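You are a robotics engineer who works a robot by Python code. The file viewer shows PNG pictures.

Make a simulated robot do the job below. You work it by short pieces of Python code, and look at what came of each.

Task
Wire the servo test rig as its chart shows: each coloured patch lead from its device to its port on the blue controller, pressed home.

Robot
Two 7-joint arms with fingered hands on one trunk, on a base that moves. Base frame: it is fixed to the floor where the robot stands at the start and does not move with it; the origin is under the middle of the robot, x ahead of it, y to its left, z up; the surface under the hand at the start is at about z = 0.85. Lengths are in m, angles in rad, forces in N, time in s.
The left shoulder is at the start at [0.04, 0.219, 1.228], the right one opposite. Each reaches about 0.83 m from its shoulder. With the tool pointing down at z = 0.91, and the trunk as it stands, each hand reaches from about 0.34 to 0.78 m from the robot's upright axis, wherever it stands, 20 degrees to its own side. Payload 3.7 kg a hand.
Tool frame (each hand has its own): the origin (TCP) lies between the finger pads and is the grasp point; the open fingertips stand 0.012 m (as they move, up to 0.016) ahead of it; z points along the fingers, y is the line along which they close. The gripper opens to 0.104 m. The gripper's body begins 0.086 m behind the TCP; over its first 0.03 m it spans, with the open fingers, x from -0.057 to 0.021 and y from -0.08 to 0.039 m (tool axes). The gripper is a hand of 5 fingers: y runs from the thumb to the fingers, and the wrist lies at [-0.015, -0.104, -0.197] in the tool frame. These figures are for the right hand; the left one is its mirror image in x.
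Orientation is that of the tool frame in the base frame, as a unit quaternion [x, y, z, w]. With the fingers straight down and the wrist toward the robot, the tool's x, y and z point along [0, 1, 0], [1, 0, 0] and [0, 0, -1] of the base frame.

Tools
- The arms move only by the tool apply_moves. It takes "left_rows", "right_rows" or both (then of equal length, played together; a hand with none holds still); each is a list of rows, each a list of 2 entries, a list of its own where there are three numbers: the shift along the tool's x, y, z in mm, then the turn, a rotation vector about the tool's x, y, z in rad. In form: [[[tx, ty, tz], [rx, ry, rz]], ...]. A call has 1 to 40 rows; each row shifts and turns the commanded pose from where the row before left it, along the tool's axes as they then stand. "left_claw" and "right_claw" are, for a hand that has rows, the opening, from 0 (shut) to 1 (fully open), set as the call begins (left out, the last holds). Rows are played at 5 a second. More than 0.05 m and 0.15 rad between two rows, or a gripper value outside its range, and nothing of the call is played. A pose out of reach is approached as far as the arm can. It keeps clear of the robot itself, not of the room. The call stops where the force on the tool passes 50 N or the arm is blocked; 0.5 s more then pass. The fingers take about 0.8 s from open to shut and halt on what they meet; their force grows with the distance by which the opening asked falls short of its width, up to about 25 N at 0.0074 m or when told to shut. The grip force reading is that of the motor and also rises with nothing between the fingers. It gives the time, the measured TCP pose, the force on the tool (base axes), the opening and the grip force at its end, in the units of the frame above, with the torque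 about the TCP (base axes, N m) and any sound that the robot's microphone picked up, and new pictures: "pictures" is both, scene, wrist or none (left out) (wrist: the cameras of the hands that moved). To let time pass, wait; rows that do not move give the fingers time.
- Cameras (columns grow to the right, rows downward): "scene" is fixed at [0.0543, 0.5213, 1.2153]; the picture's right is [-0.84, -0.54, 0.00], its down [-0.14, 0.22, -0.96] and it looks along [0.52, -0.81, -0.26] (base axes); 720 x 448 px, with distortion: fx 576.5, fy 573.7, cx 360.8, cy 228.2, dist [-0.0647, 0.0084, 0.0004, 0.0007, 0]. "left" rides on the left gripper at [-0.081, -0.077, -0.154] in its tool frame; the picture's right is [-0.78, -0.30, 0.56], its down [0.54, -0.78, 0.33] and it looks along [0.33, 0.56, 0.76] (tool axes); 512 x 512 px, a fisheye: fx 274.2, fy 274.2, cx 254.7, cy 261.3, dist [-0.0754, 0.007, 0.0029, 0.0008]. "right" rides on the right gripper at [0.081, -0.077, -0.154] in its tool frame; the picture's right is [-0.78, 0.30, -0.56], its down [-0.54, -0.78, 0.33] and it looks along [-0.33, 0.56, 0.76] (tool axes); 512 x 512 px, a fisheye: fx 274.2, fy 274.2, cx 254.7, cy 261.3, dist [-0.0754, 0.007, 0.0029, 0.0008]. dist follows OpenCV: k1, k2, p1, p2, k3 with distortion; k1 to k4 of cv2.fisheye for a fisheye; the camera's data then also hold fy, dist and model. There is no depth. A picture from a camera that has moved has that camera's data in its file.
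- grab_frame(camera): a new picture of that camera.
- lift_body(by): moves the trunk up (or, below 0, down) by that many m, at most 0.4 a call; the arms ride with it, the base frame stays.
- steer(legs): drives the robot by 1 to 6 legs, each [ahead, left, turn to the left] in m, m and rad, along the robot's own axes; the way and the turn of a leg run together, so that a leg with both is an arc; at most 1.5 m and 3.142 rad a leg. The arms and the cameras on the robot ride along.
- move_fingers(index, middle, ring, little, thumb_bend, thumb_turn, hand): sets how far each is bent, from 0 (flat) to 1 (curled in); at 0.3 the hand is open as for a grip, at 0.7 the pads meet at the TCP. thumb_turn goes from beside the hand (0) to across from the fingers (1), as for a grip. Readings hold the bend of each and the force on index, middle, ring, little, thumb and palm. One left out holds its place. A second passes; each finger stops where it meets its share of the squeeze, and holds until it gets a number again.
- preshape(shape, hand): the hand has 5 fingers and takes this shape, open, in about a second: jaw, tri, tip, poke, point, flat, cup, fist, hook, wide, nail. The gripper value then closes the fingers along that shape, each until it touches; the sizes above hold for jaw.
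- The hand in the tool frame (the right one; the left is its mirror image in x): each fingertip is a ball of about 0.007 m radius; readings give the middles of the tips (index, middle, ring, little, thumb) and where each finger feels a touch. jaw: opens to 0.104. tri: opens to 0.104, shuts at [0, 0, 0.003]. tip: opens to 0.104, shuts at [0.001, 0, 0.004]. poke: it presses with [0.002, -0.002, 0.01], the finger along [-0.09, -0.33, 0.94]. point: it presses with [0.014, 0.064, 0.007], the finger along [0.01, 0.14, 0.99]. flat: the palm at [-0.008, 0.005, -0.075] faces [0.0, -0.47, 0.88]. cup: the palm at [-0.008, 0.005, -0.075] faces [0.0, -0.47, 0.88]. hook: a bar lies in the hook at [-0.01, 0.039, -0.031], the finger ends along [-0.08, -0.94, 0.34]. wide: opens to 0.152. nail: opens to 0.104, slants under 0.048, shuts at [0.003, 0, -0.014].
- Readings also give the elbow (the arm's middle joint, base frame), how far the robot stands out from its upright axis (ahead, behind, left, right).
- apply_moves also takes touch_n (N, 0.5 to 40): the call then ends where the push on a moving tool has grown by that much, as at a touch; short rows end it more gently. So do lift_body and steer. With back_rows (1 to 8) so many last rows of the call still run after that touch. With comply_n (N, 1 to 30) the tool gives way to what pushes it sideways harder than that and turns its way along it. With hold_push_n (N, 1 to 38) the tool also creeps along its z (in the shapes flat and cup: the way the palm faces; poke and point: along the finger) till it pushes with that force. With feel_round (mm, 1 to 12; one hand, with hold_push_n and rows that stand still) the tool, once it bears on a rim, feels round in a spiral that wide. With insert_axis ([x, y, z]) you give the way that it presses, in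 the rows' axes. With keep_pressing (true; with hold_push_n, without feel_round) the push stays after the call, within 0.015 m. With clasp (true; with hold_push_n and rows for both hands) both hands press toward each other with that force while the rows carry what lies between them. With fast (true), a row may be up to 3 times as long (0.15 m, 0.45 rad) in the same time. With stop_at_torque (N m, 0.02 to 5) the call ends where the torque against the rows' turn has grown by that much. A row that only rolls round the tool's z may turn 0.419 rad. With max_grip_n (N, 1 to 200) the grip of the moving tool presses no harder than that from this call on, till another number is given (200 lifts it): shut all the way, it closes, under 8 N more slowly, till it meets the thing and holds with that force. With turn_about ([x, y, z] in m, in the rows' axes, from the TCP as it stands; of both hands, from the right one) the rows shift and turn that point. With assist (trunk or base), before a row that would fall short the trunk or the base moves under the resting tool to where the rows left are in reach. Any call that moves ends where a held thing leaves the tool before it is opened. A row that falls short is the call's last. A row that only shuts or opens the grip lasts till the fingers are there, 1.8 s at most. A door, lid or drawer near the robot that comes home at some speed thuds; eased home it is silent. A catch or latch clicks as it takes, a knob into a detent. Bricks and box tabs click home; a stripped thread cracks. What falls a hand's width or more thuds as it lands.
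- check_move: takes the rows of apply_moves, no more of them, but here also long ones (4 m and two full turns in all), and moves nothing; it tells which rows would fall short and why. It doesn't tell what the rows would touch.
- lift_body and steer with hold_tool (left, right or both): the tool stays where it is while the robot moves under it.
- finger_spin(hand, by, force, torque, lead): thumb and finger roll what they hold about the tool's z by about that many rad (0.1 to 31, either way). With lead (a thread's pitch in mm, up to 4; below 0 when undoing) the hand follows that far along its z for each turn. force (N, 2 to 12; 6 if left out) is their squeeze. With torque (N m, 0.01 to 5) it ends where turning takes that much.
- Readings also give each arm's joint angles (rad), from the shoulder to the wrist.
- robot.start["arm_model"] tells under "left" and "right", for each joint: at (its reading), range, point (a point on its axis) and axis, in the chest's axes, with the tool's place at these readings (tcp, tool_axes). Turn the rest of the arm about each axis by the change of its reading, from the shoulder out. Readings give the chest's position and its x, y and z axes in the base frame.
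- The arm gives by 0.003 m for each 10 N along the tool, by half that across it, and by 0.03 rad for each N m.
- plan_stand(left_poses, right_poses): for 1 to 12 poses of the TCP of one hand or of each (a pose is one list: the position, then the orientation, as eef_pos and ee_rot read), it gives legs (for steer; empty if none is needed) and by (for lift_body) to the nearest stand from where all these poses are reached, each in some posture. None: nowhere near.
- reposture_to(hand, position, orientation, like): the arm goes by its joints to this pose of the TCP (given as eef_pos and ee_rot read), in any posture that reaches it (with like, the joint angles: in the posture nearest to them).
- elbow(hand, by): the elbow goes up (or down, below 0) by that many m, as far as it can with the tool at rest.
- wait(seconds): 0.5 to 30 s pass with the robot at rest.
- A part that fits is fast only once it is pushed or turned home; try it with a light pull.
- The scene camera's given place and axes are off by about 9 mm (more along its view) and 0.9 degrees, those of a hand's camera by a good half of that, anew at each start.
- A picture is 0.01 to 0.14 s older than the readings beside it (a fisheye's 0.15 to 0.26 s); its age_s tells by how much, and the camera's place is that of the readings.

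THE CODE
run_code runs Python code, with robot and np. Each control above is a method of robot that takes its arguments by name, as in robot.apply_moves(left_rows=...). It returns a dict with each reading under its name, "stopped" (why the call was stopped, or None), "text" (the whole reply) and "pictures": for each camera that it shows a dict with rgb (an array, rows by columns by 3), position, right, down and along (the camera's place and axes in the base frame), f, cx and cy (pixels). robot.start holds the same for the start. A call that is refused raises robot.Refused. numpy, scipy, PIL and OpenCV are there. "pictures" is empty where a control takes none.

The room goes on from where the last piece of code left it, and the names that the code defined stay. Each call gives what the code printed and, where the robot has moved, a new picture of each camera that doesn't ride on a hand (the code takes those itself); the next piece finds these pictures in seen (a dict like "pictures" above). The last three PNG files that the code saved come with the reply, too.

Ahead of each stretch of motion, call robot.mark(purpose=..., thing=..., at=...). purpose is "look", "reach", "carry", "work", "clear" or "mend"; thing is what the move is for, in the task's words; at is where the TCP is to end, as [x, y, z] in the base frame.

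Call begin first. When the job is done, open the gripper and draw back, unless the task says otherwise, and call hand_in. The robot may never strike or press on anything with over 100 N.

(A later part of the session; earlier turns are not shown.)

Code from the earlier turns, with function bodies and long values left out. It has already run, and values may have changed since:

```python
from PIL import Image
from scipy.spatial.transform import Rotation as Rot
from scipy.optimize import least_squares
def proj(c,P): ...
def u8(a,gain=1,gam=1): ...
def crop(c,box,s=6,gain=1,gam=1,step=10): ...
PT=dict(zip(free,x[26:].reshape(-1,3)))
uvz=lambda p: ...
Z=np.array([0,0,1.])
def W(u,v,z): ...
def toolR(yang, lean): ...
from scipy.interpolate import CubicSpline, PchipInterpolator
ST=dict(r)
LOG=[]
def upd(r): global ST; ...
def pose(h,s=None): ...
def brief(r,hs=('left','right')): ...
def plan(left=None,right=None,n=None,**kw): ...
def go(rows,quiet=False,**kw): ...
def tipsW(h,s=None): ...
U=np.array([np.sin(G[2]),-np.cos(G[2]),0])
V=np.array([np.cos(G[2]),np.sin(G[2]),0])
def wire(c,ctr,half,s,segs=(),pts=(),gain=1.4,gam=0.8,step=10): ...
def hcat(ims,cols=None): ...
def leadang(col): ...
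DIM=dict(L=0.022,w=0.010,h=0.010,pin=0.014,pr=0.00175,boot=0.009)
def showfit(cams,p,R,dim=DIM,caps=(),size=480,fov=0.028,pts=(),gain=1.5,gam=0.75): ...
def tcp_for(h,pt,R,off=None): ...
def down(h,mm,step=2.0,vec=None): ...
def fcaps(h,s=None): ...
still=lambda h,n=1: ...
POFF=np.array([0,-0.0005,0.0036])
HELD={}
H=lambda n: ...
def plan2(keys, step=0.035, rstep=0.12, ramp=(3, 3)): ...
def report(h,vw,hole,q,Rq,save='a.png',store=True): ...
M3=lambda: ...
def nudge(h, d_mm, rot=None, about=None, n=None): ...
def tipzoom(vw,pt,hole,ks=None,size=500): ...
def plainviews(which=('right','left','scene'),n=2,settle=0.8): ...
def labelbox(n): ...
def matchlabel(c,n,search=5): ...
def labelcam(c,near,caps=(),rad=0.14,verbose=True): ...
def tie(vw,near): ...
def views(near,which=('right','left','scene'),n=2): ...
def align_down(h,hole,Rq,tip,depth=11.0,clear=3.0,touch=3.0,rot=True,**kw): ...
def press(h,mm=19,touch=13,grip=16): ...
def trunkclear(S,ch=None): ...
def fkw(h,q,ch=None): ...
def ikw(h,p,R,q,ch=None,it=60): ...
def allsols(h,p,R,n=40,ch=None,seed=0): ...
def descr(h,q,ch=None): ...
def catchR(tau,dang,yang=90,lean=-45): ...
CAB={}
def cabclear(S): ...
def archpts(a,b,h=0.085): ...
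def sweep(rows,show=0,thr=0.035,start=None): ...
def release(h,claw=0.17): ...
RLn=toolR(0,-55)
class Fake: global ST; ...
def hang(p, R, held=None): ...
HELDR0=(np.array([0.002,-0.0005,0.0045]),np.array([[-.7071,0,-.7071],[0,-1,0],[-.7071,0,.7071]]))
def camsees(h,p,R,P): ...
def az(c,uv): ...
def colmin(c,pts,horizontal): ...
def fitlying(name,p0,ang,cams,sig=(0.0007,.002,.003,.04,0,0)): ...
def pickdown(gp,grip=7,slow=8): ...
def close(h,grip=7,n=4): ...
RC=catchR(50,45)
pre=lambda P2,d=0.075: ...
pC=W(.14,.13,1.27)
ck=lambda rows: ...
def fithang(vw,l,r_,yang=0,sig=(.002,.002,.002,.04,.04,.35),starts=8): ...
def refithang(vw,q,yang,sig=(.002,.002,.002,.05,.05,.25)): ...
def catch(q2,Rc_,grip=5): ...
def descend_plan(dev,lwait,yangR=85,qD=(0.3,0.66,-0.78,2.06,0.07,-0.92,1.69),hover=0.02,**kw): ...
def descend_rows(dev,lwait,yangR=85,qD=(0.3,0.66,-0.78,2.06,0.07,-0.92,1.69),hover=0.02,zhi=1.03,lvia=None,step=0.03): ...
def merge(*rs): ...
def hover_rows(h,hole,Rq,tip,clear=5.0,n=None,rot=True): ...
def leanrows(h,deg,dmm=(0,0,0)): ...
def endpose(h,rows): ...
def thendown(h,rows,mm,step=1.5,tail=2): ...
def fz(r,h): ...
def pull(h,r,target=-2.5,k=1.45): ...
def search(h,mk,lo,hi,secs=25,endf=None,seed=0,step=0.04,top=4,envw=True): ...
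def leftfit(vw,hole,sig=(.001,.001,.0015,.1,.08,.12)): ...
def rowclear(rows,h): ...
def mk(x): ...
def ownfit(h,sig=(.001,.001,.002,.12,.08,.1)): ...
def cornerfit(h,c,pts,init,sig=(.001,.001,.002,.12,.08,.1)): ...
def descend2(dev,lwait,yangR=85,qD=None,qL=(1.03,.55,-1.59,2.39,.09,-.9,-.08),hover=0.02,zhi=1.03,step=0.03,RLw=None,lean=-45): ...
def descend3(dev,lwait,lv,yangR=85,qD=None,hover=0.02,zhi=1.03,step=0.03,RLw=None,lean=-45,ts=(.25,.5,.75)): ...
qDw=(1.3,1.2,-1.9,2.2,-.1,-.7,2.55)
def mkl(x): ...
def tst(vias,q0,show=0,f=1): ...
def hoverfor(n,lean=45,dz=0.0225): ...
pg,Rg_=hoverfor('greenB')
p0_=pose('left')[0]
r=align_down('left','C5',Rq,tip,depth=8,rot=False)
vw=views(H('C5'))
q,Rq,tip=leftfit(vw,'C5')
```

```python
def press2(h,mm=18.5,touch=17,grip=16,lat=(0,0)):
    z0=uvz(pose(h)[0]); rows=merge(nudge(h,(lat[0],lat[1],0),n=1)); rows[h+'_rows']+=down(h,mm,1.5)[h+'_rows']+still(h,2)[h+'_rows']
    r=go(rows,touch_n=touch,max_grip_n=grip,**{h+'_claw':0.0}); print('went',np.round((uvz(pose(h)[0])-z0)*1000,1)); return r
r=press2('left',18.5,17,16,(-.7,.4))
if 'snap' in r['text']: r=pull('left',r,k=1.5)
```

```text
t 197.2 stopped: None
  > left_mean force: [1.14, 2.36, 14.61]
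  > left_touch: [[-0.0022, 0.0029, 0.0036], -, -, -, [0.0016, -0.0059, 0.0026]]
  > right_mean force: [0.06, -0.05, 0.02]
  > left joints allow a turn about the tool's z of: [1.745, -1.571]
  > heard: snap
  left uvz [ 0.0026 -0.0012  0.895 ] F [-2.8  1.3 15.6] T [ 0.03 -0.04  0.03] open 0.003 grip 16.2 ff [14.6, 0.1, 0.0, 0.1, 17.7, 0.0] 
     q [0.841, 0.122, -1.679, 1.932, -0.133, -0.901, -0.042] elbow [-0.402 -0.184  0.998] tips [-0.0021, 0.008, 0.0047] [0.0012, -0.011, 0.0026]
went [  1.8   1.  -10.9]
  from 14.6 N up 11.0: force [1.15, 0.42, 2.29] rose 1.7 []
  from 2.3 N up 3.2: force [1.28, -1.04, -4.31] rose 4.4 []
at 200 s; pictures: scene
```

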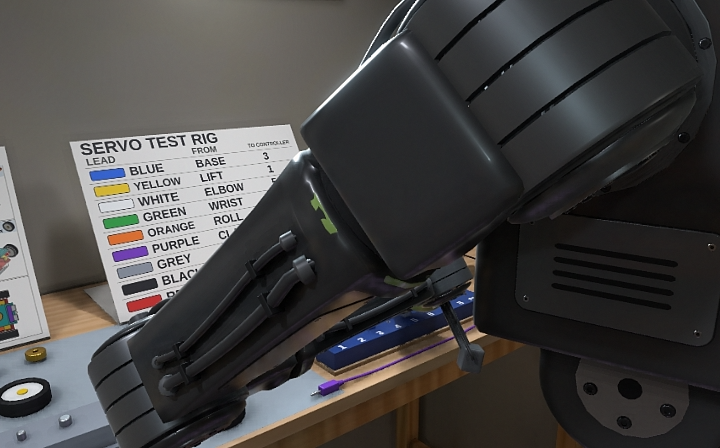

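```python
robot.mark(purpose='clear',thing='white plug in controller port 5',at=[float(x) for x in W(.05,-.02,1.04)])
r=release('left',0.15); brief(r,['left'])
CAB['white']=archpts('D3','C5')
Hw=HELD['right']
print('model with measured hold',[np.round(a,3) for a in (uvz(hang(pC,RC,Hw)[0]),hang(pC,RC,Hw)[1])])
for tau,dang,yg in((50,45,90),(50,60,90),(50,30,90),(60,45,90),(50,45,75),(50,45,105),(65,60,90),(70,45,90)):
    R_=catchR(tau,dang,yg); print(tau,dang,yg,'nominal',np.round(uvz(hang(pC,R_)[0]),3),round(hang(pC,R_)[1]),'as white',np.round(uvz(hang(pC,R_,Hw)[0]),3),round(hang(pC,R_,Hw)[1]))
for l in LOG:
    if 85<l['time']<99: R_=Rot.from_quat(l['left_ee_rot']).as_matrix(); print(l['time'],np.round(uvz(np.array(l['left_eef_pos'])),3),round(np.degrees(np.arctan2(R_[:,1]@V,R_[:,1]@U))))
```

```text
t 200.8 stopped: None
  > left joints allow a turn about the tool's z of: [1.745, -1.571]
  left uvz [ 0.0007 -0.0006  0.8995] F [-0.2 -0.2 -0.3] T [0.02 0.02 0.05] open 0.0159 grip 0.1 ff [0.0, 0.0, 0.0, 0.1, 0.0, 0.0] 
     q [0.855, 0.126, -1.674, 1.953, -0.103, -0.92, -0.049] elbow [-0.408 -0.184  1.003] tips [-0.0011, 0.0158, 0.0044] [-0.0002, -0.0162, 0.0033]
model with measured hold [array([0.088, 0.094, 1.032]), np.float64(-13.485)]
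50 45 90 nominal [0.093 0.087 1.034] 0 as white [0.088 0.094 1.032] -13
50 60 90 nominal [0.105 0.077 1.035] 30 as white [0.098 0.083 1.034] 15
50 30 90 nominal [0.084 0.1   1.034] -30 as white [0.081 0.106 1.03 ] -41
60 45 90 nominal [0.094 0.088 1.027] 0 as white [0.089 0.094 1.025] -12
50 45 75 nominal [0.093 0.088 1.035] 15 as white [0.088 0.095 1.034] 0
50 45 105 nominal [0.094 0.086 1.034] -15 as white [0.089 0.091 1.03 ] -26
65 60 90 nominal [0.106 0.079 1.024] 30 as white [0.1   0.084 1.024] 18
70 45 90 nominal [0.095 0.089 1.02 ] 0 as white [0.091 0.095 1.018] -10
88.0 [0.068 0.013 1.042] 0
89.2 [0.068 0.013 1.042] 0
91.2 [0.068 0.013 1.042] 0
93.7 [0.089 0.093 1.034] -42
95.1 [0.095 0.111 1.03 ] -42
97.6 [0.095 0.111 1.03 ] -42
at 201 s; pictures: scene
```

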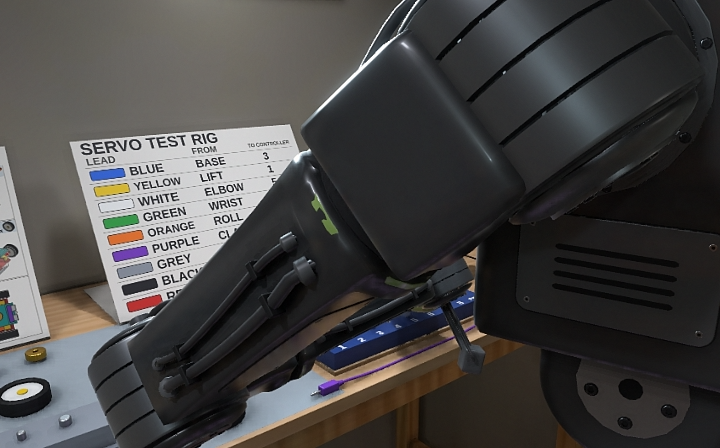

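```python
p,R=pose('left')
vl=[(p-V*0.008+Z*0.007,R),(p-V*0.032+Z*0.016,R),(W(.03,-.04,.98),RLn),(W(.06,-.005,1.04),RLn)]
vr=[(W(.2,.2,.98),toolR(125,0)),(pg+Z*.035+U*.005-V*.01,Rg_),(pg,Rg_)]
rows=plan(left=vl,right=vr,step=0.03)
st=sweep(rows); c_=ck(rows); print(c_); print(rowclear(rows,'left')[:10])
if c_.startswith('every'):
    robot.mark(purpose='reach',thing='green lead',at=[float(x) for x in pg])
    r=go(rows,right_claw=0.25)
    vw=plainviews()
    qw,Rw,aw=fitlying('green',PT['greenB'],leadang('green'),[vw['right']])
    hcat(showfit([vw['right'],vw['left'],vw['scene']],qw,Rw,DIM,size=500,fov=0.03,gain=1.1,pts=tipsW('right')[[0,4]])).save('a.png')
    hcat([Image.fromarray(u8(vw[k]['rgb'])) for k in('right','left')]).save('b.png')
```

```text
rows 23 near: [(0.001, 'l:lead', 'white', 'thumb', 0), (0.012, 'l:ctrl', 'thumb', 0), (0.018, 'l:trunk', 13), (0.021, 'r:chart1', 'index', 22), (0.021, 'r:table', 'index', 22), (0.022, 'r:chart0', 'index', 22), (0.028, 'r:chart2', 'middle', 22), (0.031, 'r:wheel', 'thumb', 22)]
  end left [ 1.07 -0.19 -1.45  1.96  0.27 -1.3  -0.2 ] elbow [-0.32 -0.12  1.07] min margin 0.21
  end right [ 0.97  0.98 -1.14  0.87  2.32 -0.7  -2.28] elbow [ 0.3  -0.05  1.11] min margin 0.45
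  sep [0.23 0.26 0.29 0.3  0.32 0.35 0.38 0.41]
every row is in reach
[(0.001, 'wh', 'thu'), (0.002, 'wh', 'thu'), (0.004, 'wh', 'thu'), (0.012, 'wh', 'thu'), (0.02, 'wh', 'ind'), (0.025, 'wh', 'thu'), (0.026, 'wh', 'thu'), (0.027, 'wh', 'thu'), (0.029, 'wh', 'thu'), (0.032, 'wh', 'thu')]
t 206.4 stopped: None
  > left joints allow a turn about the tool's z of: [1.047, -0.873]
  > right joints allow a turn about the tool's z of: [3.142, -3.142]
  left uvz [ 0.0611 -0.0047  1.0385] F [ 0.4 -0.8 -0.9] T [-0.02  0.02 -0.01] open 0.0154 grip 0.0 ff [0.1, 0.1, 0.0, 0.0, 0.0, 0.0] 
     q [1.187, -0.182, -1.52, 1.981, 0.302, -1.276, -0.068] elbow [-0.323 -0.108  1.098] tips [-0.0004, 0.0151, 0.003] [0.0001, -0.016, 0.0029]
  right uvz [0.1755 0.3582 0.8811] F [-0.3 -0.2  0.2] T [-0.01 -0.   -0.03] open 0.0215 grip 0.0 ff [0.0, 0.0, 0.1, 0.0, 0.0, 0.1] 
     q [0.969, 0.995, -1.138, 0.906, 2.306, -0.689, -2.251] elbow [ 0.299 -0.054  1.114] tips [-0.0005, 0.0185, 0.0046] [-0.0002, -0.0215, 0.0031]
green moved [0.8 0.3 0.2] [0.1751 0.3619 0.856 ] ang 88.8 score -127 pinch [0.1758 0.3616 0.8782]
at 206 s; pictures: scene, a.png, b.png
```

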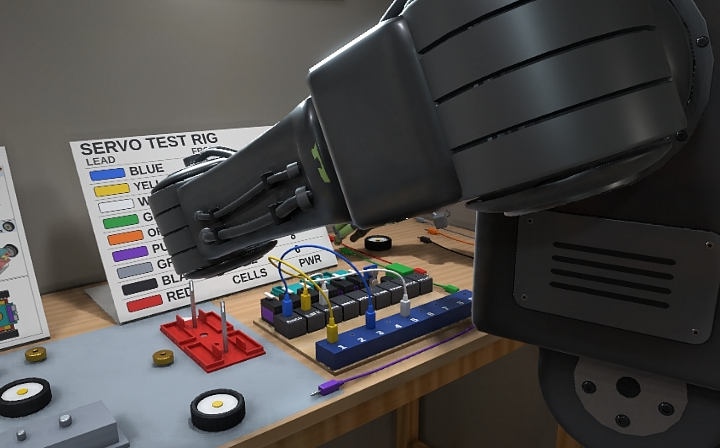

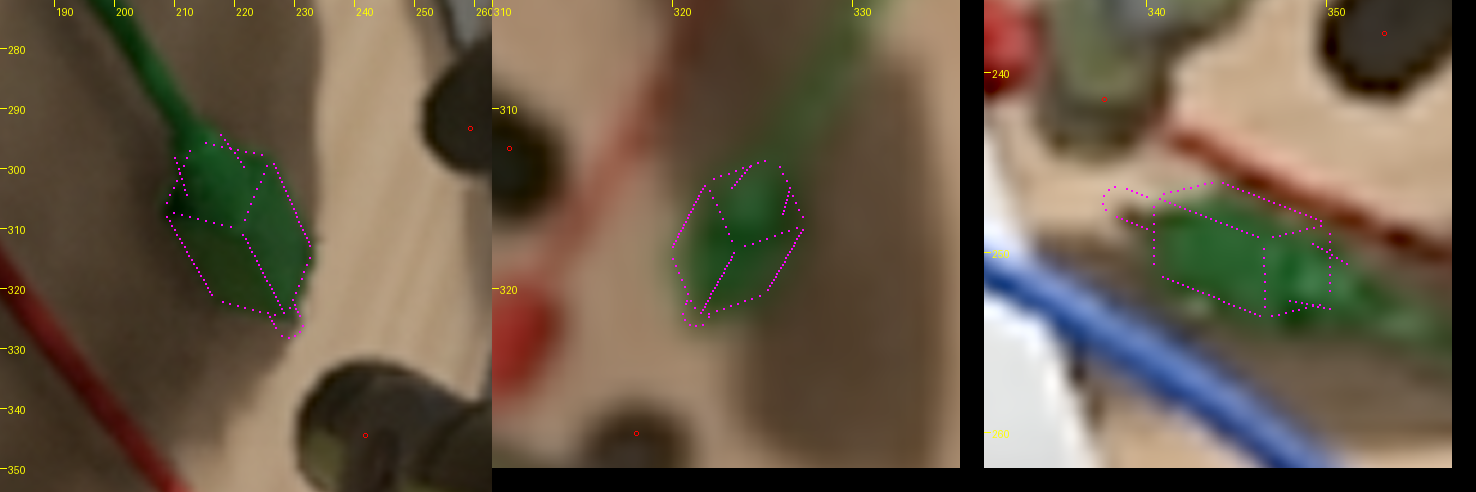

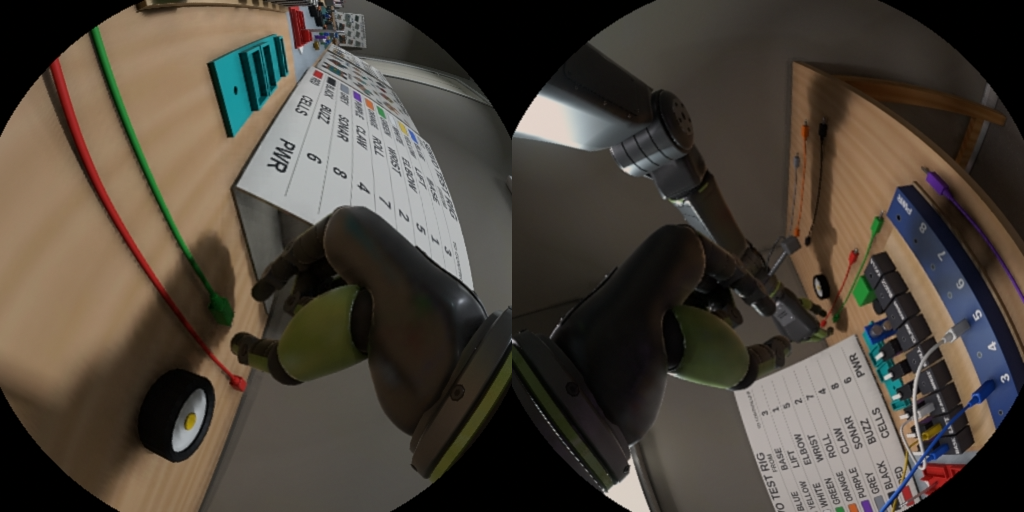

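```python
def pickdown(gp,slow=8,claw=None):
    h='right'; cur=uvz(tipsW(h)[[0,4]].mean(0)); d=(np.r_[gp[:2],0.857]-cur)*1000
    rows=nudge(h,(d[0],d[1],min(0,d[2]+slow))); rows[h+'_rows']+=down(h,min(slow,-d[2])+4,1.5)[h+'_rows']
    r=go(rows,touch_n=2.0,quiet=True,**({} if claw is None else {'right_claw':claw})); print(r['stopped'],[l for l in r['text'].split('\n') if 'touch' in l][:2],'tips',[np.round(uvz(t),4) for t in tipsW(h)[[0,4]]])
    return r
sc_=vw['scene']; crop(sc_,(250,225,450,345),7,gain=1.3,step=20).save('b.png')
gp=uvz(qw)+np.array([0,-.0022,0])
r=pickdown(gp,claw=0.17); r=close('right',20,5); brief(r,['right'])
vw=plainviews(('right','scene'))
p,R=pose('right'); vw['right']['caps']=fcaps('right')
hcat(showfit([vw['right'],vw['scene']],qw,Rw,DIM,size=500,fov=0.03,gain=1.3,pts=tipsW('right')[[0,4]])).save('a.png')
print('in tool',np.round(R.T@(qw-p)*1000,1),np.round(R.T@Rw,2))
```

```text
stopped in row 10 (right hand): the force on the tool changed by as much as was asked; the commanded pose now lies on the row's line, as far along as the tool got ['right_touch: [-, -, -, -, [0.003, -0.0192, 0.0113]]'] tips [array([0.1579, 0.3585, 0.8577]), array([0.1914, 0.3587, 0.8584])]
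right open 0.009 ff [17.0, 0.0, 0.1, 0.0, 13.9, 0.0] tips [0.0015, 0.0101, 0.0037] [0.0018, -0.0098, 0.0027] F [0.36, 0.2, 2.43] ['right_touch: [[0.0014, 0.0068, 0.0046], -, -, -, [0.0007, -0.0053, 0.0027]]']
t 210.6 stopped: None
  > left_mean force: [-0.05, -0.08, 0.05]
  > right_mean force: [0.36, 0.2, 2.43]
  > right_touch: [[0.0014, 0.0068, 0.0046], -, -, -, [0.0007, -0.0053, 0.0027]]
  > right joints allow a turn about the tool's z of: [2.793, -3.316]
  right uvz [0.1743 0.3571 0.8619] F [-0.2  0.3  3. ] T [0.03 0.03 0.  ] open 0.009 grip 12.5 ff [17.0, 0.0, 0.1, 0.0, 13.9, 0.0] 
     q [0.925, 0.96, -1.1, 0.855, 2.325, -0.693, -2.313] elbow [ 0.294 -0.052  1.103] tips [0.0015, 0.0101, 0.0037] [0.0018, -0.0098, 0.0027]
in tool [-0.3  0.2  7.2] [[-0.71  0.01 -0.71]
 [ 0.01 -1.   -0.02]
 [-0.71 -0.02  0.71]]
at 211 s; pictures: scene, b.png, a.png
```

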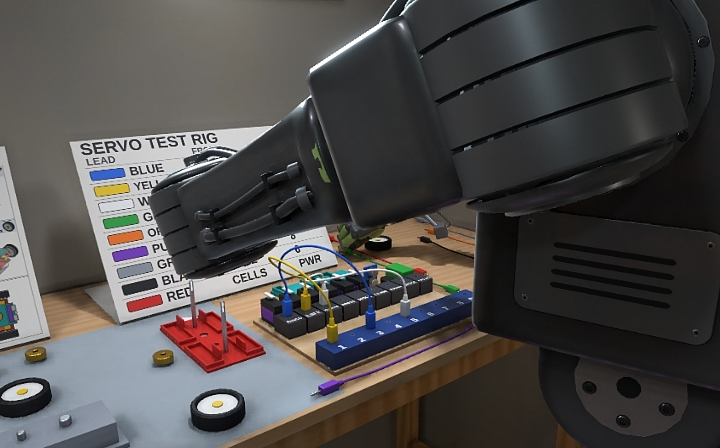

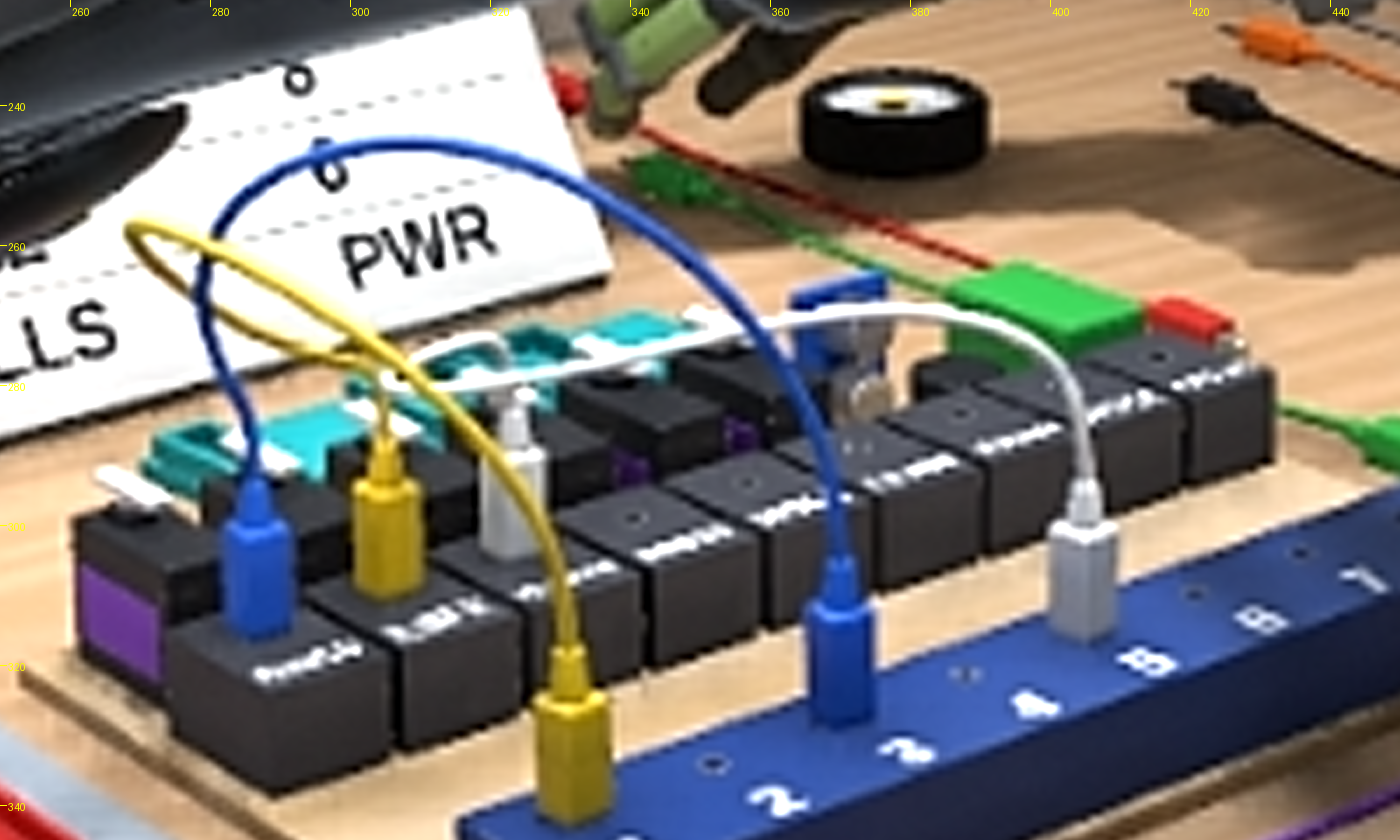

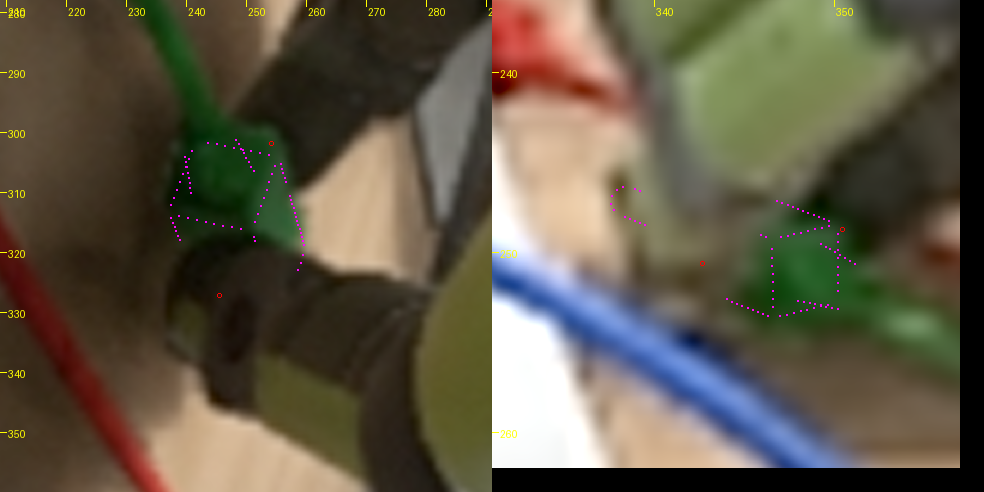

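```python
CD=DIM; p,R=pose('right'); HELD['right']=(np.array([0.0015,0.0008,0.005]),catchR(0,0).T@catchR(0,0)@Rot.from_rotvec([0,np.radians(-5),0]).as_matrix()@HELDR0[1]); print(np.round(HELD['right'][1][:,2],2))
HELDR1=HELD['right']
rotZ=lambda d:Rot.from_rotvec(Z*np.radians(d)).as_matrix()
def catchpose(turn,hangat=(.07,.09),z=1.27):
    off=rotZ(turn)@(-.047*U-.017*V); P2=W(hangat[0],hangat[1],z-.238); pc=P2-off; pc[2]=z
    return pc,rotZ(turn)@RC,P2
pc,Rcc,P2=catchpose(38); print(uvz(pc))
def mk(x): return [(p+Z*.035-V*.005,R),(W(.178,x[0],1.03),toolR(x[1],x[2])),(W(x[3],x[4],1.18),toolR(x[5],x[6])),(pc,Rcc)]
x=search('right',mk,[.25,140,10,.15,.15,110,-10],[.32,185,50,.18,.22,170,40],secs=25,step=.03)
pl0,Rl0=pose('left'); pe=pre(P2)
vl=[(pl0+(pe-pl0)*t,RLn) for t in(.02,.2,.6,1)]
rows=plan2(dict(right=mk(x),left=vl),step=.03,ramp=(3,5)); st=sweep(rows,show=4); print(ck(rows))
st2={h:list(v) for h,v in st.items()}
pl_=tcp_for('left',P2,RLn,POFF); st2['left']=[pl_,RLn,ikw('left',pl_,RLn,st['left'][2])[0]]; print(descr('left',st2['left'][2]))
with Fake(st2):
    lw=W(-.09,-.03,.95); lv=[(W(.05,.065,1.045),RLn),(W(.01,.03,1.05),RLn),(W(-.04,-.005,1.04),RLn)]
    rows2=descend3('D4',lw,lv,qD=qDw); sweep(rows2,show=3)
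```

```text
[-0.77  0.    0.64]
[0.0966 0.1323 1.27  ]
  sc 2.00 [  0.28  169.969  34.029   0.168   0.199 148.449   6.144] margin 0.55 rows 20 dq 0.21 [ 1.69  1.58 -1.12  1.9   2.11 -0.93 -0.23]
  sc 2.00 [  0.286 176.186  30.321   0.163   0.204 151.503   3.23 ] margin 0.52 rows 20 dq 0.19 [ 1.72  1.58 -1.14  1.9   2.11 -0.93 -0.23]
  sc 2.00 [  0.284 166.516  33.316   0.162   0.194 147.603   8.382] margin 0.58 rows 20 dq 0.24 [ 1.72  1.58 -1.14  1.9   2.11 -0.93 -0.23]
  sc 2.00 [  0.286 169.108  33.387   0.172   0.189 143.189   3.834] margin 0.55 rows 20 dq 0.22 [ 1.72  1.58 -1.14  1.9   2.11 -0.93 -0.23]
   0 True sep 0.415 [ 0.93  0.97 -1.1   0.87  2.32 -0.7  -2.3 ] [ 1.18 -0.18 -1.53  1.97  0.3  -1.27 -0.07]
   4 True sep 0.360 [ 1.09  1.2  -1.23  1.24  2.15 -0.65 -1.89] [ 1.19 -0.18 -1.52  1.97  0.3  -1.26 -0.07]
   8 True sep 0.294 [ 1.41  1.35 -1.31  1.54  1.78 -0.91 -1.12] [ 1.19 -0.17 -1.52  1.97  0.31 -1.25 -0.08]
   12 True sep 0.265 [ 1.68  1.28 -1.23  1.51  1.75 -1.41 -0.6 ] [ 1.19 -0.15 -1.51  1.97  0.32 -1.24 -0.09]
   16 True sep 0.260 [ 1.72  1.45 -1.13  1.69  1.99 -1.27 -0.33] [ 1.2  -0.13 -1.5   1.96  0.33 -1.22 -0.1 ]
   20 True sep 0.261 [ 1.7   1.58 -1.12  1.89  2.11 -0.96 -0.24] [ 1.2  -0.12 -1.5   1.96  0.34 -1.21 -0.11]
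   21 True sep 0.261 [ 1.69  1.58 -1.12  1.9   2.11 -0.93 -0.23] [ 1.21 -0.12 -1.5   1.96  0.34 -1.21 -0.11]
  rows 22 near: [(0.009, 'r:table', 'index', 0), (0.022, 'r:chart0', 'index', 0), (0.022, 'r:chart1', 'index', 0), (0.024, 'r:wheel', 'thumb', 0), (0.029, 'r:chart2', 'middle', 0)]
  end right [ 1.69  1.58 -1.12  1.9   2.11 -0.93 -0.23] elbow [ 0.4  -0.18  1.22] min margin 0.54
  end left [ 1.21 -0.12 -1.5   1.96  0.34 -1.21 -0.11] elbow [-0.34 -0.11  1.1 ] min margin 0.22
  sep [0.42 0.38 0.32 0.28 0.27 0.26 0.26 0.26]
every row is in reach
[ 1.24 -0.2  -1.48  1.65  0.42 -0.99 -0.21] elbow [-0.32 -0.1   1.11] margin 0.20 clear (0.197, 'axle') trunk 0.12
   0 True sep 0.236 [ 1.69  1.58 -1.12  1.91  2.09 -0.92 -0.2 ] [ 1.24 -0.2  -1.48  1.66  0.42 -1.   -0.21]
   3 True sep 0.193 [ 1.62  1.57 -1.18  1.96  1.87 -0.86  0.13] [ 1.24 -0.17 -1.47  1.73  0.42 -1.04 -0.19]
   6 True sep 0.160 [ 1.53  1.54 -1.28  2.06  1.51 -0.78  0.67] [ 1.24 -0.07 -1.46  1.91  0.41 -1.12 -0.16]
   9 True sep 0.173 [ 1.39  1.51 -1.4   2.19  1.03 -0.66  1.37] [ 1.21  0.11 -1.48  2.19  0.38 -1.21 -0.12]
   12 True sep 0.160 [ 1.23  1.49 -1.49  2.32  0.61 -0.54  2.02] [ 1.08  0.37 -1.49  2.4   0.25 -1.09 -0.07]
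   15 True sep 0.157 [ 1.01  1.36 -1.54  2.23  0.1  -0.51  2.38] [ 1.    0.42 -1.55  2.37  0.14 -1.01 -0.08]
   17 True sep 0.161 [ 0.94  1.33 -1.53  2.19 -0.02 -0.5   2.46] [ 0.98  0.43 -1.56  2.35  0.11 -0.99 -0.09]
  rows 18 near: [(0.018, 'r:lead', 'white', 'thumb', 14), (0.023, 'r:sonar', 'little', 17), (0.031, 'r:horn', 'little', 17), (0.033, 'l:lead', 'blue', 'index', 17), (0.034, 'r:servo', 'index', 17)]
  end right [ 0.94  1.33 -1.53  2.19 -0.02 -0.5   2.46] elbow [ 0.37 -0.12  1.16] min margin 0.20
  end left [ 0.98  0.43 -1.56  2.35  0.11 -0.99 -0.09] elbow [-0.5  -0.2   1.05] min margin 0.11
  sep [0.24 0.19 0.16 0.17 0.16 0.16]
at 211 s; pictures: scene
```

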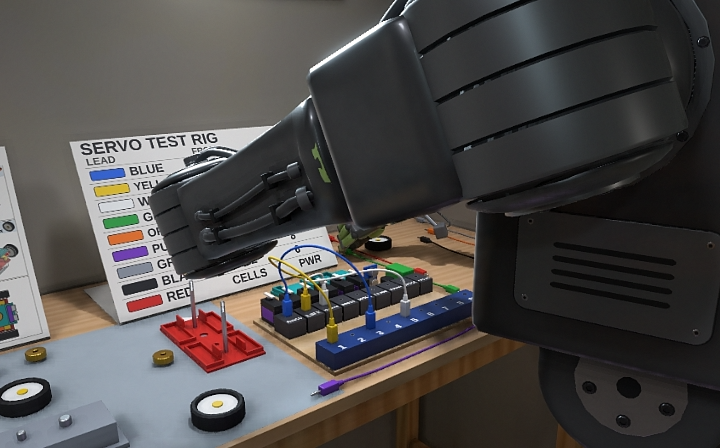

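```python
robot.mark(purpose='carry',thing='green lead',at=[float(x) for x in pc])
r=go(rows,left_claw=0.3)
def hanglook(P2):
    vw=plainviews(settle=1.8)
    ims=[wire(vw[k],P2,50,5,pts=[P2],gain=1.3) for k in('left','right')]+[wire(vw['scene'],P2,50,5,pts=[P2],gain=1.3)]
    hcat(ims).save('a.png'); hcat([Image.fromarray(u8(vw[k]['rgb'])) for k in('left','right')]).save('b.png')
    for k in vw: vw[k]['caps']=[]
    return vw
vw=hanglook(P2)
```

```text
t 216.2 stopped: None
  > right_touch: [[0.0015, 0.0057, 0.0028], -, -, -, [-0.0001, -0.0062, 0.0029]]
  > left joints allow a turn about the tool's z of: [1.222, -1.047]
  > right joints allow a turn about the tool's z of: [3.316, -2.793]
  right uvz [0.0943 0.1312 1.2678] F [0.5 1.1 0.1] T [ 0.03  0.03 -0.02] open 0.0101 grip 8.9 ff [7.5, 0.1, 0.0, 0.0, 7.8, 0.0] 
     q [1.611, 1.58, -1.03, 1.918, 2.096, -0.927, -0.209] elbow [ 0.402 -0.176  1.224] tips [0.001, 0.0112, 0.0033] [0.0001, -0.0105, 0.0016]
  left uvz [0.044  0.0171 1.0425] F [-0.4 -0.5  0.4] T [ 0.02  0.01 -0.01] open 0.0298 grip 0.1 ff [0.0, 0.0, 0.0, 0.0, 0.1, 0.0] 
     q [1.269, -0.113, -1.525, 1.969, 0.365, -1.187, -0.045] elbow [-0.351 -0.103  1.12 ] tips [0.0003, 0.0233, 0.0041] [-0.0007, -0.0236, 0.0036]
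at 220 s; pictures: scene, a.png, b.png
```

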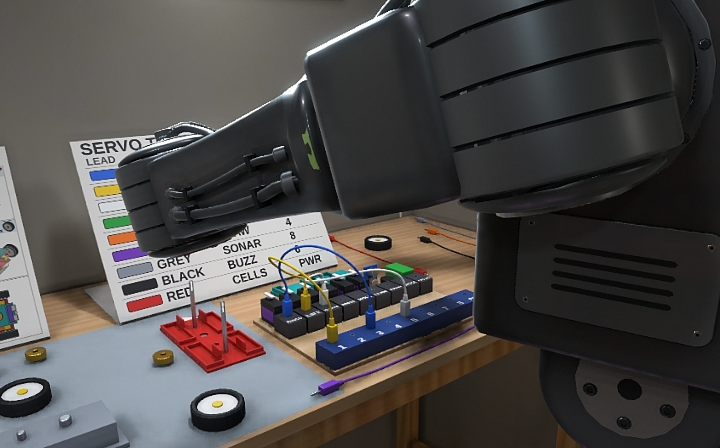

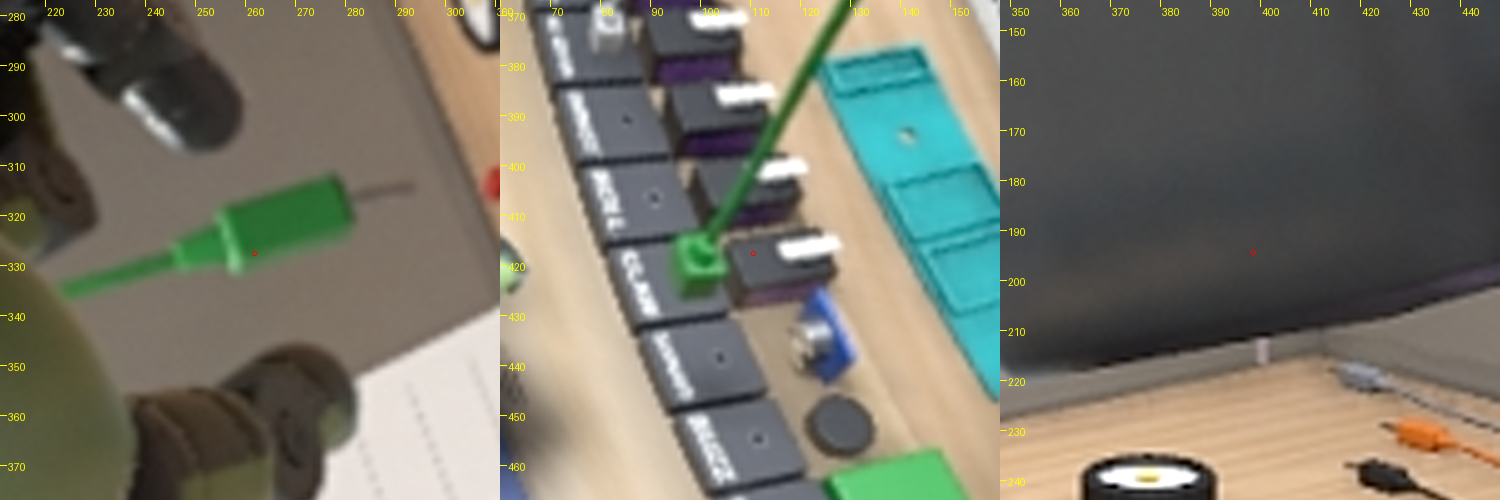

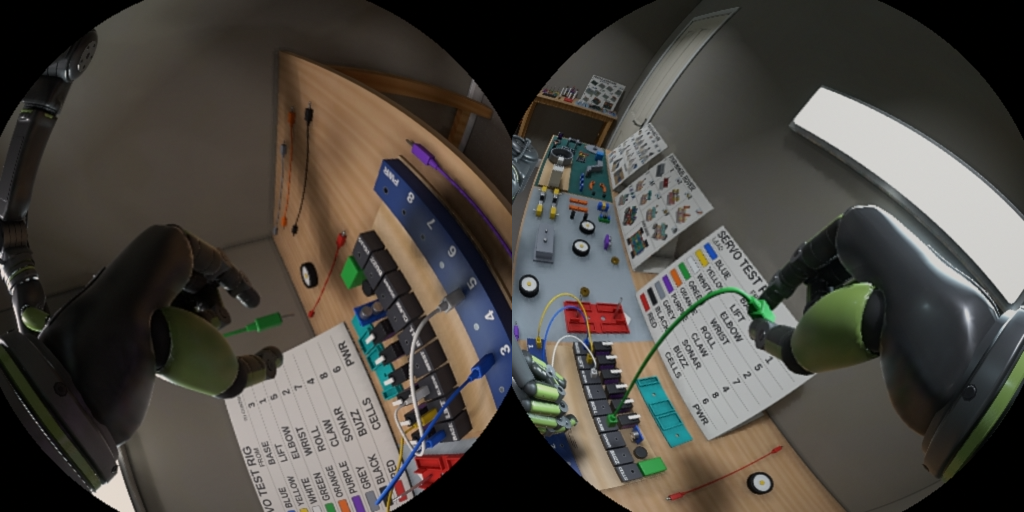

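```python
q,Rq,ya=fithang(vw,(268,321.5),(99.5,421),yang=-10)
crop(vw['right'],(0,270,130,420),7,gain=1.2,step=10).save('b.png')
```

```text
tri [0.0697 0.0751 1.0263] [array([ 0.1, -1.3]), array([ 0.1, -0.9])] fit [0.0689 0.0756 1.0255] axis [ 0.   -0.03 -1.  ] yang -10 score -210
at 220 s; pictures: a.png, b.png
```

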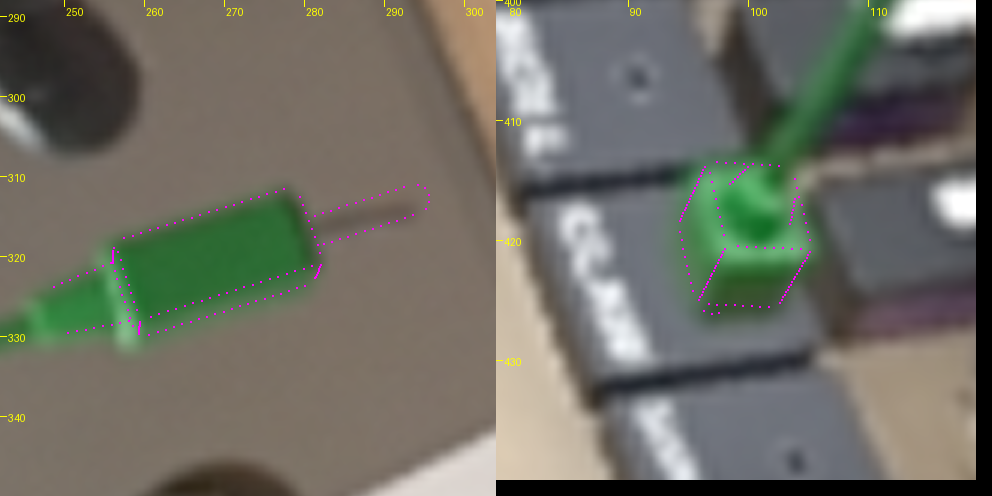

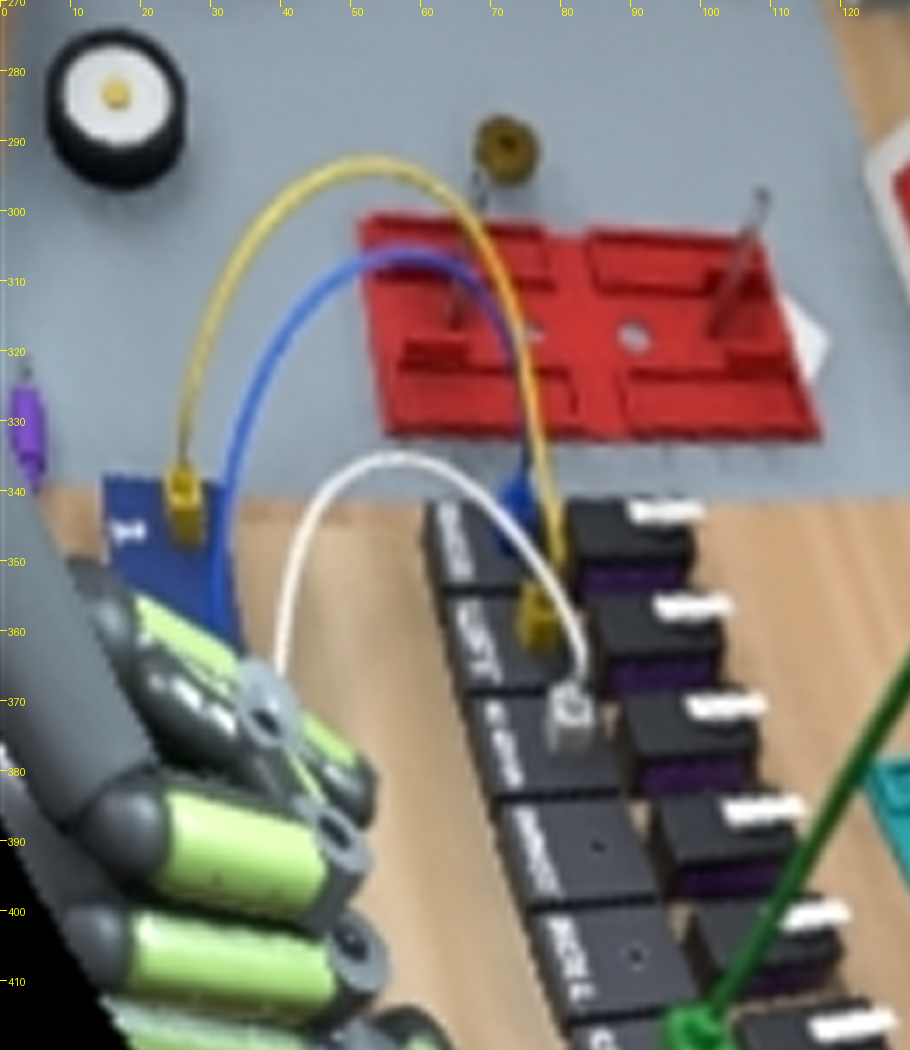

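```python
def fitarch(dev,port,obs):
    a=H(dev)+Z*.031; b=H(port)+Z*.031; P0=archpts(dev,port)[3:-3][::3]; tt=np.linspace(0,1,len(P0)); ts=np.linspace(0,1,160)
    def cur(x): return CubicSpline(tt,np.vstack([a,P0[1:-1]+x.reshape(-1,3)*.01,b]))(ts)
    def res(x):
        C=cur(x); out=[]
        for c,px in obs:
            uv=proj(c,C); A,B=uv[:-1],uv[1:]; d=B-A
            for p_ in np.array(px,float):
                t=np.clip(((p_-A)*d).sum(1)/((d*d).sum(1)+1e-9),0,1); out.append(np.linalg.norm(A+d*t[:,None]-p_,axis=1).min()/.7)
        L=np.linalg.norm(np.diff(C,axis=0),axis=1); K=C[::20]
        return np.r_[out,(L.sum()-.255)/.004,(L[::10]-L.mean())*3000,np.diff(C[::10],2,axis=0).ravel()*200]
    best=min((least_squares(res,np.tile(U*s_,(len(P0)-2,1)).ravel()*np.repeat(np.sin(tt[1:-1]*np.pi),3),max_nfev=60) for s_ in(0,-4,4)),key=lambda s:s.cost)
    C=cur(best.x)[::4]; print(dev,'cost %.0f'%best.cost,[tuple(np.round(uvz(c_),3)) for c_ in C[::5]].__repr__().replace('np.float64',''))
    return np.vstack([a-Z*np.array([[.025],[.015],[.005]]),C,b-Z*np.array([[.005],[.015],[.025]])])
sx=lambda L:[(250+x/7,225+y/7) for x,y in L]
CAB['white']=fitarch('D3','C5',[(vw['right'],[(40,365),(41,356),(44,345),(48,338),(52,335.5),(57,335.5),(64,338.5),(71,344),(78,353),(82,361),(83,366)]),(vw['scene'],sx([(1085,480),(1075,390),(1030,335),(930,310),(800,320),(650,350),(500,380),(420,385),(390,378),(430,350),(490,338),(515,380)]))])
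CAB['blue']=fitarch('D1','C3',[(vw['right'],[(31,360),(32,345),(34,330),(38,319),(44,311),(50,307.5),(57,306.5),(63,308),(69,313),(73,322),(74.5,335)]),(vw['scene'],sx([(840,550),(830,480),(790,370),(720,270),(600,185),(430,145),(300,160),(225,215),(205,300),(230,380),(255,470)]))])
CAB['yellow']=fitarch('D2','C1',[(vw['right'],[(26,333),(28,320),(32,308),(38,299),(46,294.5),(54,293),(62,295),(69,302),(74,315),(77,330),(79,348)]),(vw['scene'],sx([(570,640),(555,550),(500,470),(400,365),(270,280),(140,228),(135,245),(200,305),(290,345),(360,355),(385,420)]))])
def approach(q,yg):
    RLc=toolR(yg,-55); app=RLc[:,2].copy(); app[2]=0; app/=np.linalg.norm(app)
    pe=tcp_for('left',q-app*.018+Z*.003,RLc,POFF); rows=plan(left=[(pe,RLc)],step=.018,ramp=(1,2)); c_=ck(rows); print(c_)
    assert c_.startswith('every')
    r=go(rows,quiet=True); vw=plainviews(('left','right'))
    for k in vw: vw[k]['caps']=[]
    return vw
robot.mark(purpose='reach',thing='free plug of the green lead',at=[float(x) for x in tcp_for('left',q,RLn,POFF)])
vw=approach(q,-10); q2,Rq2,ya2=refithang(vw,q,-10,sig=(.002,.002,.002,.03,.03,.15))
```

```text
D3 cost 14 [((-0.064), (0.108), (0.911)), ((-0.077), (0.103), (0.933)), ((-0.105), (0.088), (0.937)), ((-0.115), (0.063), (0.943)), ((-0.099), (0.038), (0.95)), ((-0.069), (0.024), (0.954)), ((-0.038), (0.014), (0.954)), ((-0.009), (0.005), (0.943))]
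D1 cost 7 [((-0.128), (0.108), (0.911)), ((-0.138), (0.102), (0.942)), ((-0.146), (0.091), (0.97)), ((-0.139), (0.069), (0.992)), ((-0.127), (0.041), (0.999)), ((-0.105), (0.019), (0.992)), ((-0.084), (0.009), (0.971)), ((-0.069), (0.003), (0.942))]
D2 cost 12 [((-0.096), (0.108), (0.911)), ((-0.112), (0.107), (0.936)), ((-0.141), (0.105), (0.954)), ((-0.161), (0.093), (0.976)), ((-0.17), (0.068), (0.99)), ((-0.168), (0.037), (0.984)), ((-0.153), (0.015), (0.967)), ((-0.136), (0.002), (0.942))]
every row is in reach
fit [0.0657 0.0828 1.0227] axis [ 0.  0. -1.] yang -10 score -238 pinch [0.0633 0.0565 1.0265]
at 222 s; pictures: scene, a.png
```

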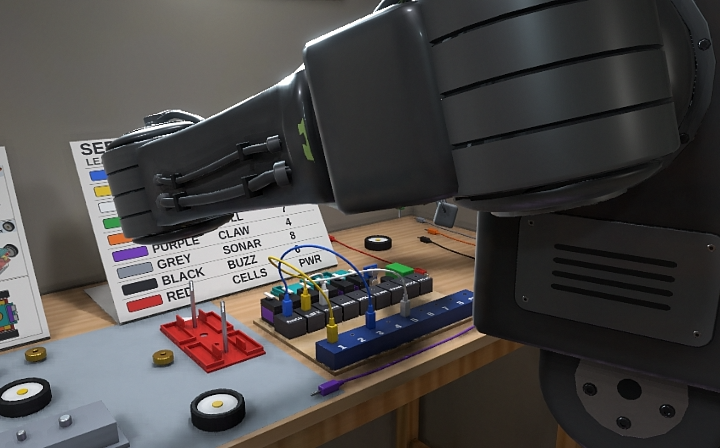

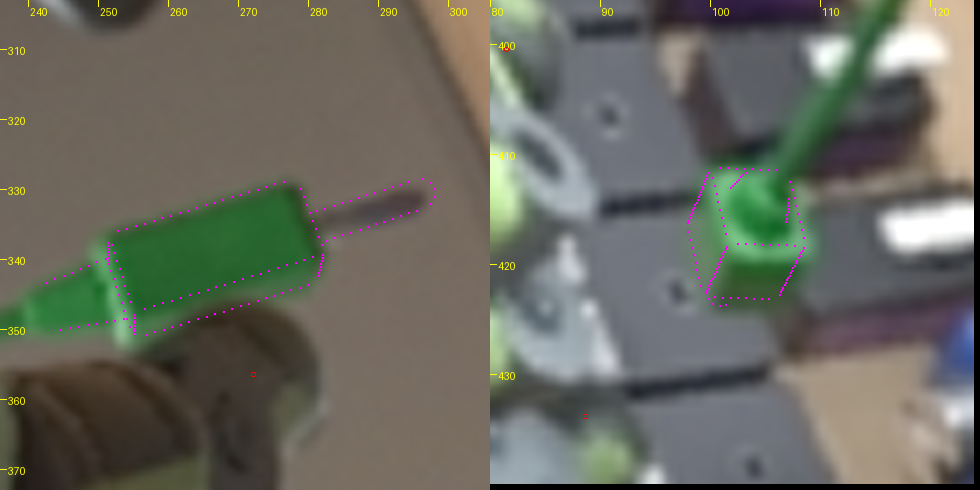

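```python
for i in range(2):
    vw=plainviews(('left','right'),settle=0.6)
    for k in vw: vw[k]['caps']=[]
    q2,Rq2,ya2=refithang(vw,q2,-10,sig=(.002,.002,.002,.03,.03,.15))
```

```text
fit [0.0659 0.0832 1.0226] axis [ 0.  0. -1.] yang -9 score -258 pinch [0.0633 0.0565 1.0265]
fit [0.0659 0.0833 1.0226] axis [ 0.01  0.   -1.  ] yang -9 score -257 pinch [0.0633 0.0565 1.0265]
at 222 s; pictures: a.png
```

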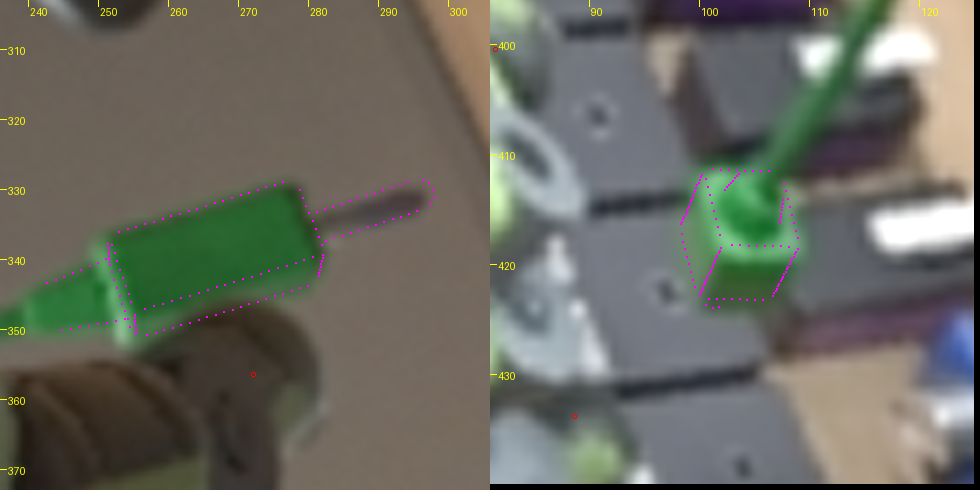

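```python
def settle_fit(q,yg,tol=.0012,n=3):
    for i in range(n):
        upd(robot.wait(seconds=0.6)); vw=plainviews(('left','right'),settle=0.3)
        for k in vw: vw[k]['caps']=[]
        q2,Rq2,yg=refithang(vw,q,yg,sig=(.002,.002,.002,.03,.03,.12)); d=np.linalg.norm((q2-q)[:2]); q=q2
        if d<tol*1.5: return q,yg,True
    return q,yg,False
q2,ya2,ok=settle_fit(q2,-9)
if ok:
    catch(q2+Z*.0005+V*.0005,toolR(ya2,-55)); brief(ST,['left'])
```

```text
fit [0.0659 0.0832 1.0225] axis [ 0.  0. -1.] yang -10 score -256 pinch [0.0633 0.0565 1.0265]
left open 0.0047 ff [5.5, 0.0, 0.1, 0.0, 5.3, 0.0] tips [-0.0013, 0.0081, 0.0037] [0.0, -0.013, 0.0036] F [-0.06, 0.02, -0.06] ['left_touch: [[-0.0009, 0.0035, 0.0039], -, -, -, [0.0005, -0.0078, 0.0032]]']
left holds [-2.1 -2.3  4.5] [-0.83 -0.08  0.56] y [-0.03  0.99  0.1 ] score -170
t 226.1 stopped: None
  > left_mean force: [-0.06, 0.02, -0.06]
  > left_touch: [[-0.0009, 0.0035, 0.0039], -, -, -, [0.0005, -0.0078, 0.0032]]
  > right_mean force: [0.1, -0.04, -0.36]
  > right_touch: [[0.0016, 0.0062, 0.0032], -, -, -, [0.0011, -0.0051, 0.0026]]
  > left joints allow a turn about the tool's z of: [1.047, -0.873]
  left uvz [0.0673 0.0805 1.0282] F [-0.4 -0.3  1.5] T [ 0.    0.02 -0.01] open 0.0047 grip 5.5 ff [5.5, 0.0, 0.1, 0.0, 5.3, 0.0] 
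     q [1.326, -0.106, -1.543, 1.686, 0.576, -0.791, -0.293] elbow [-0.355 -0.098  1.137] tips [-0.0013, 0.0081, 0.0037] [0.0, -0.013, 0.0036]
at 226 s; pictures: scene, a.png
```

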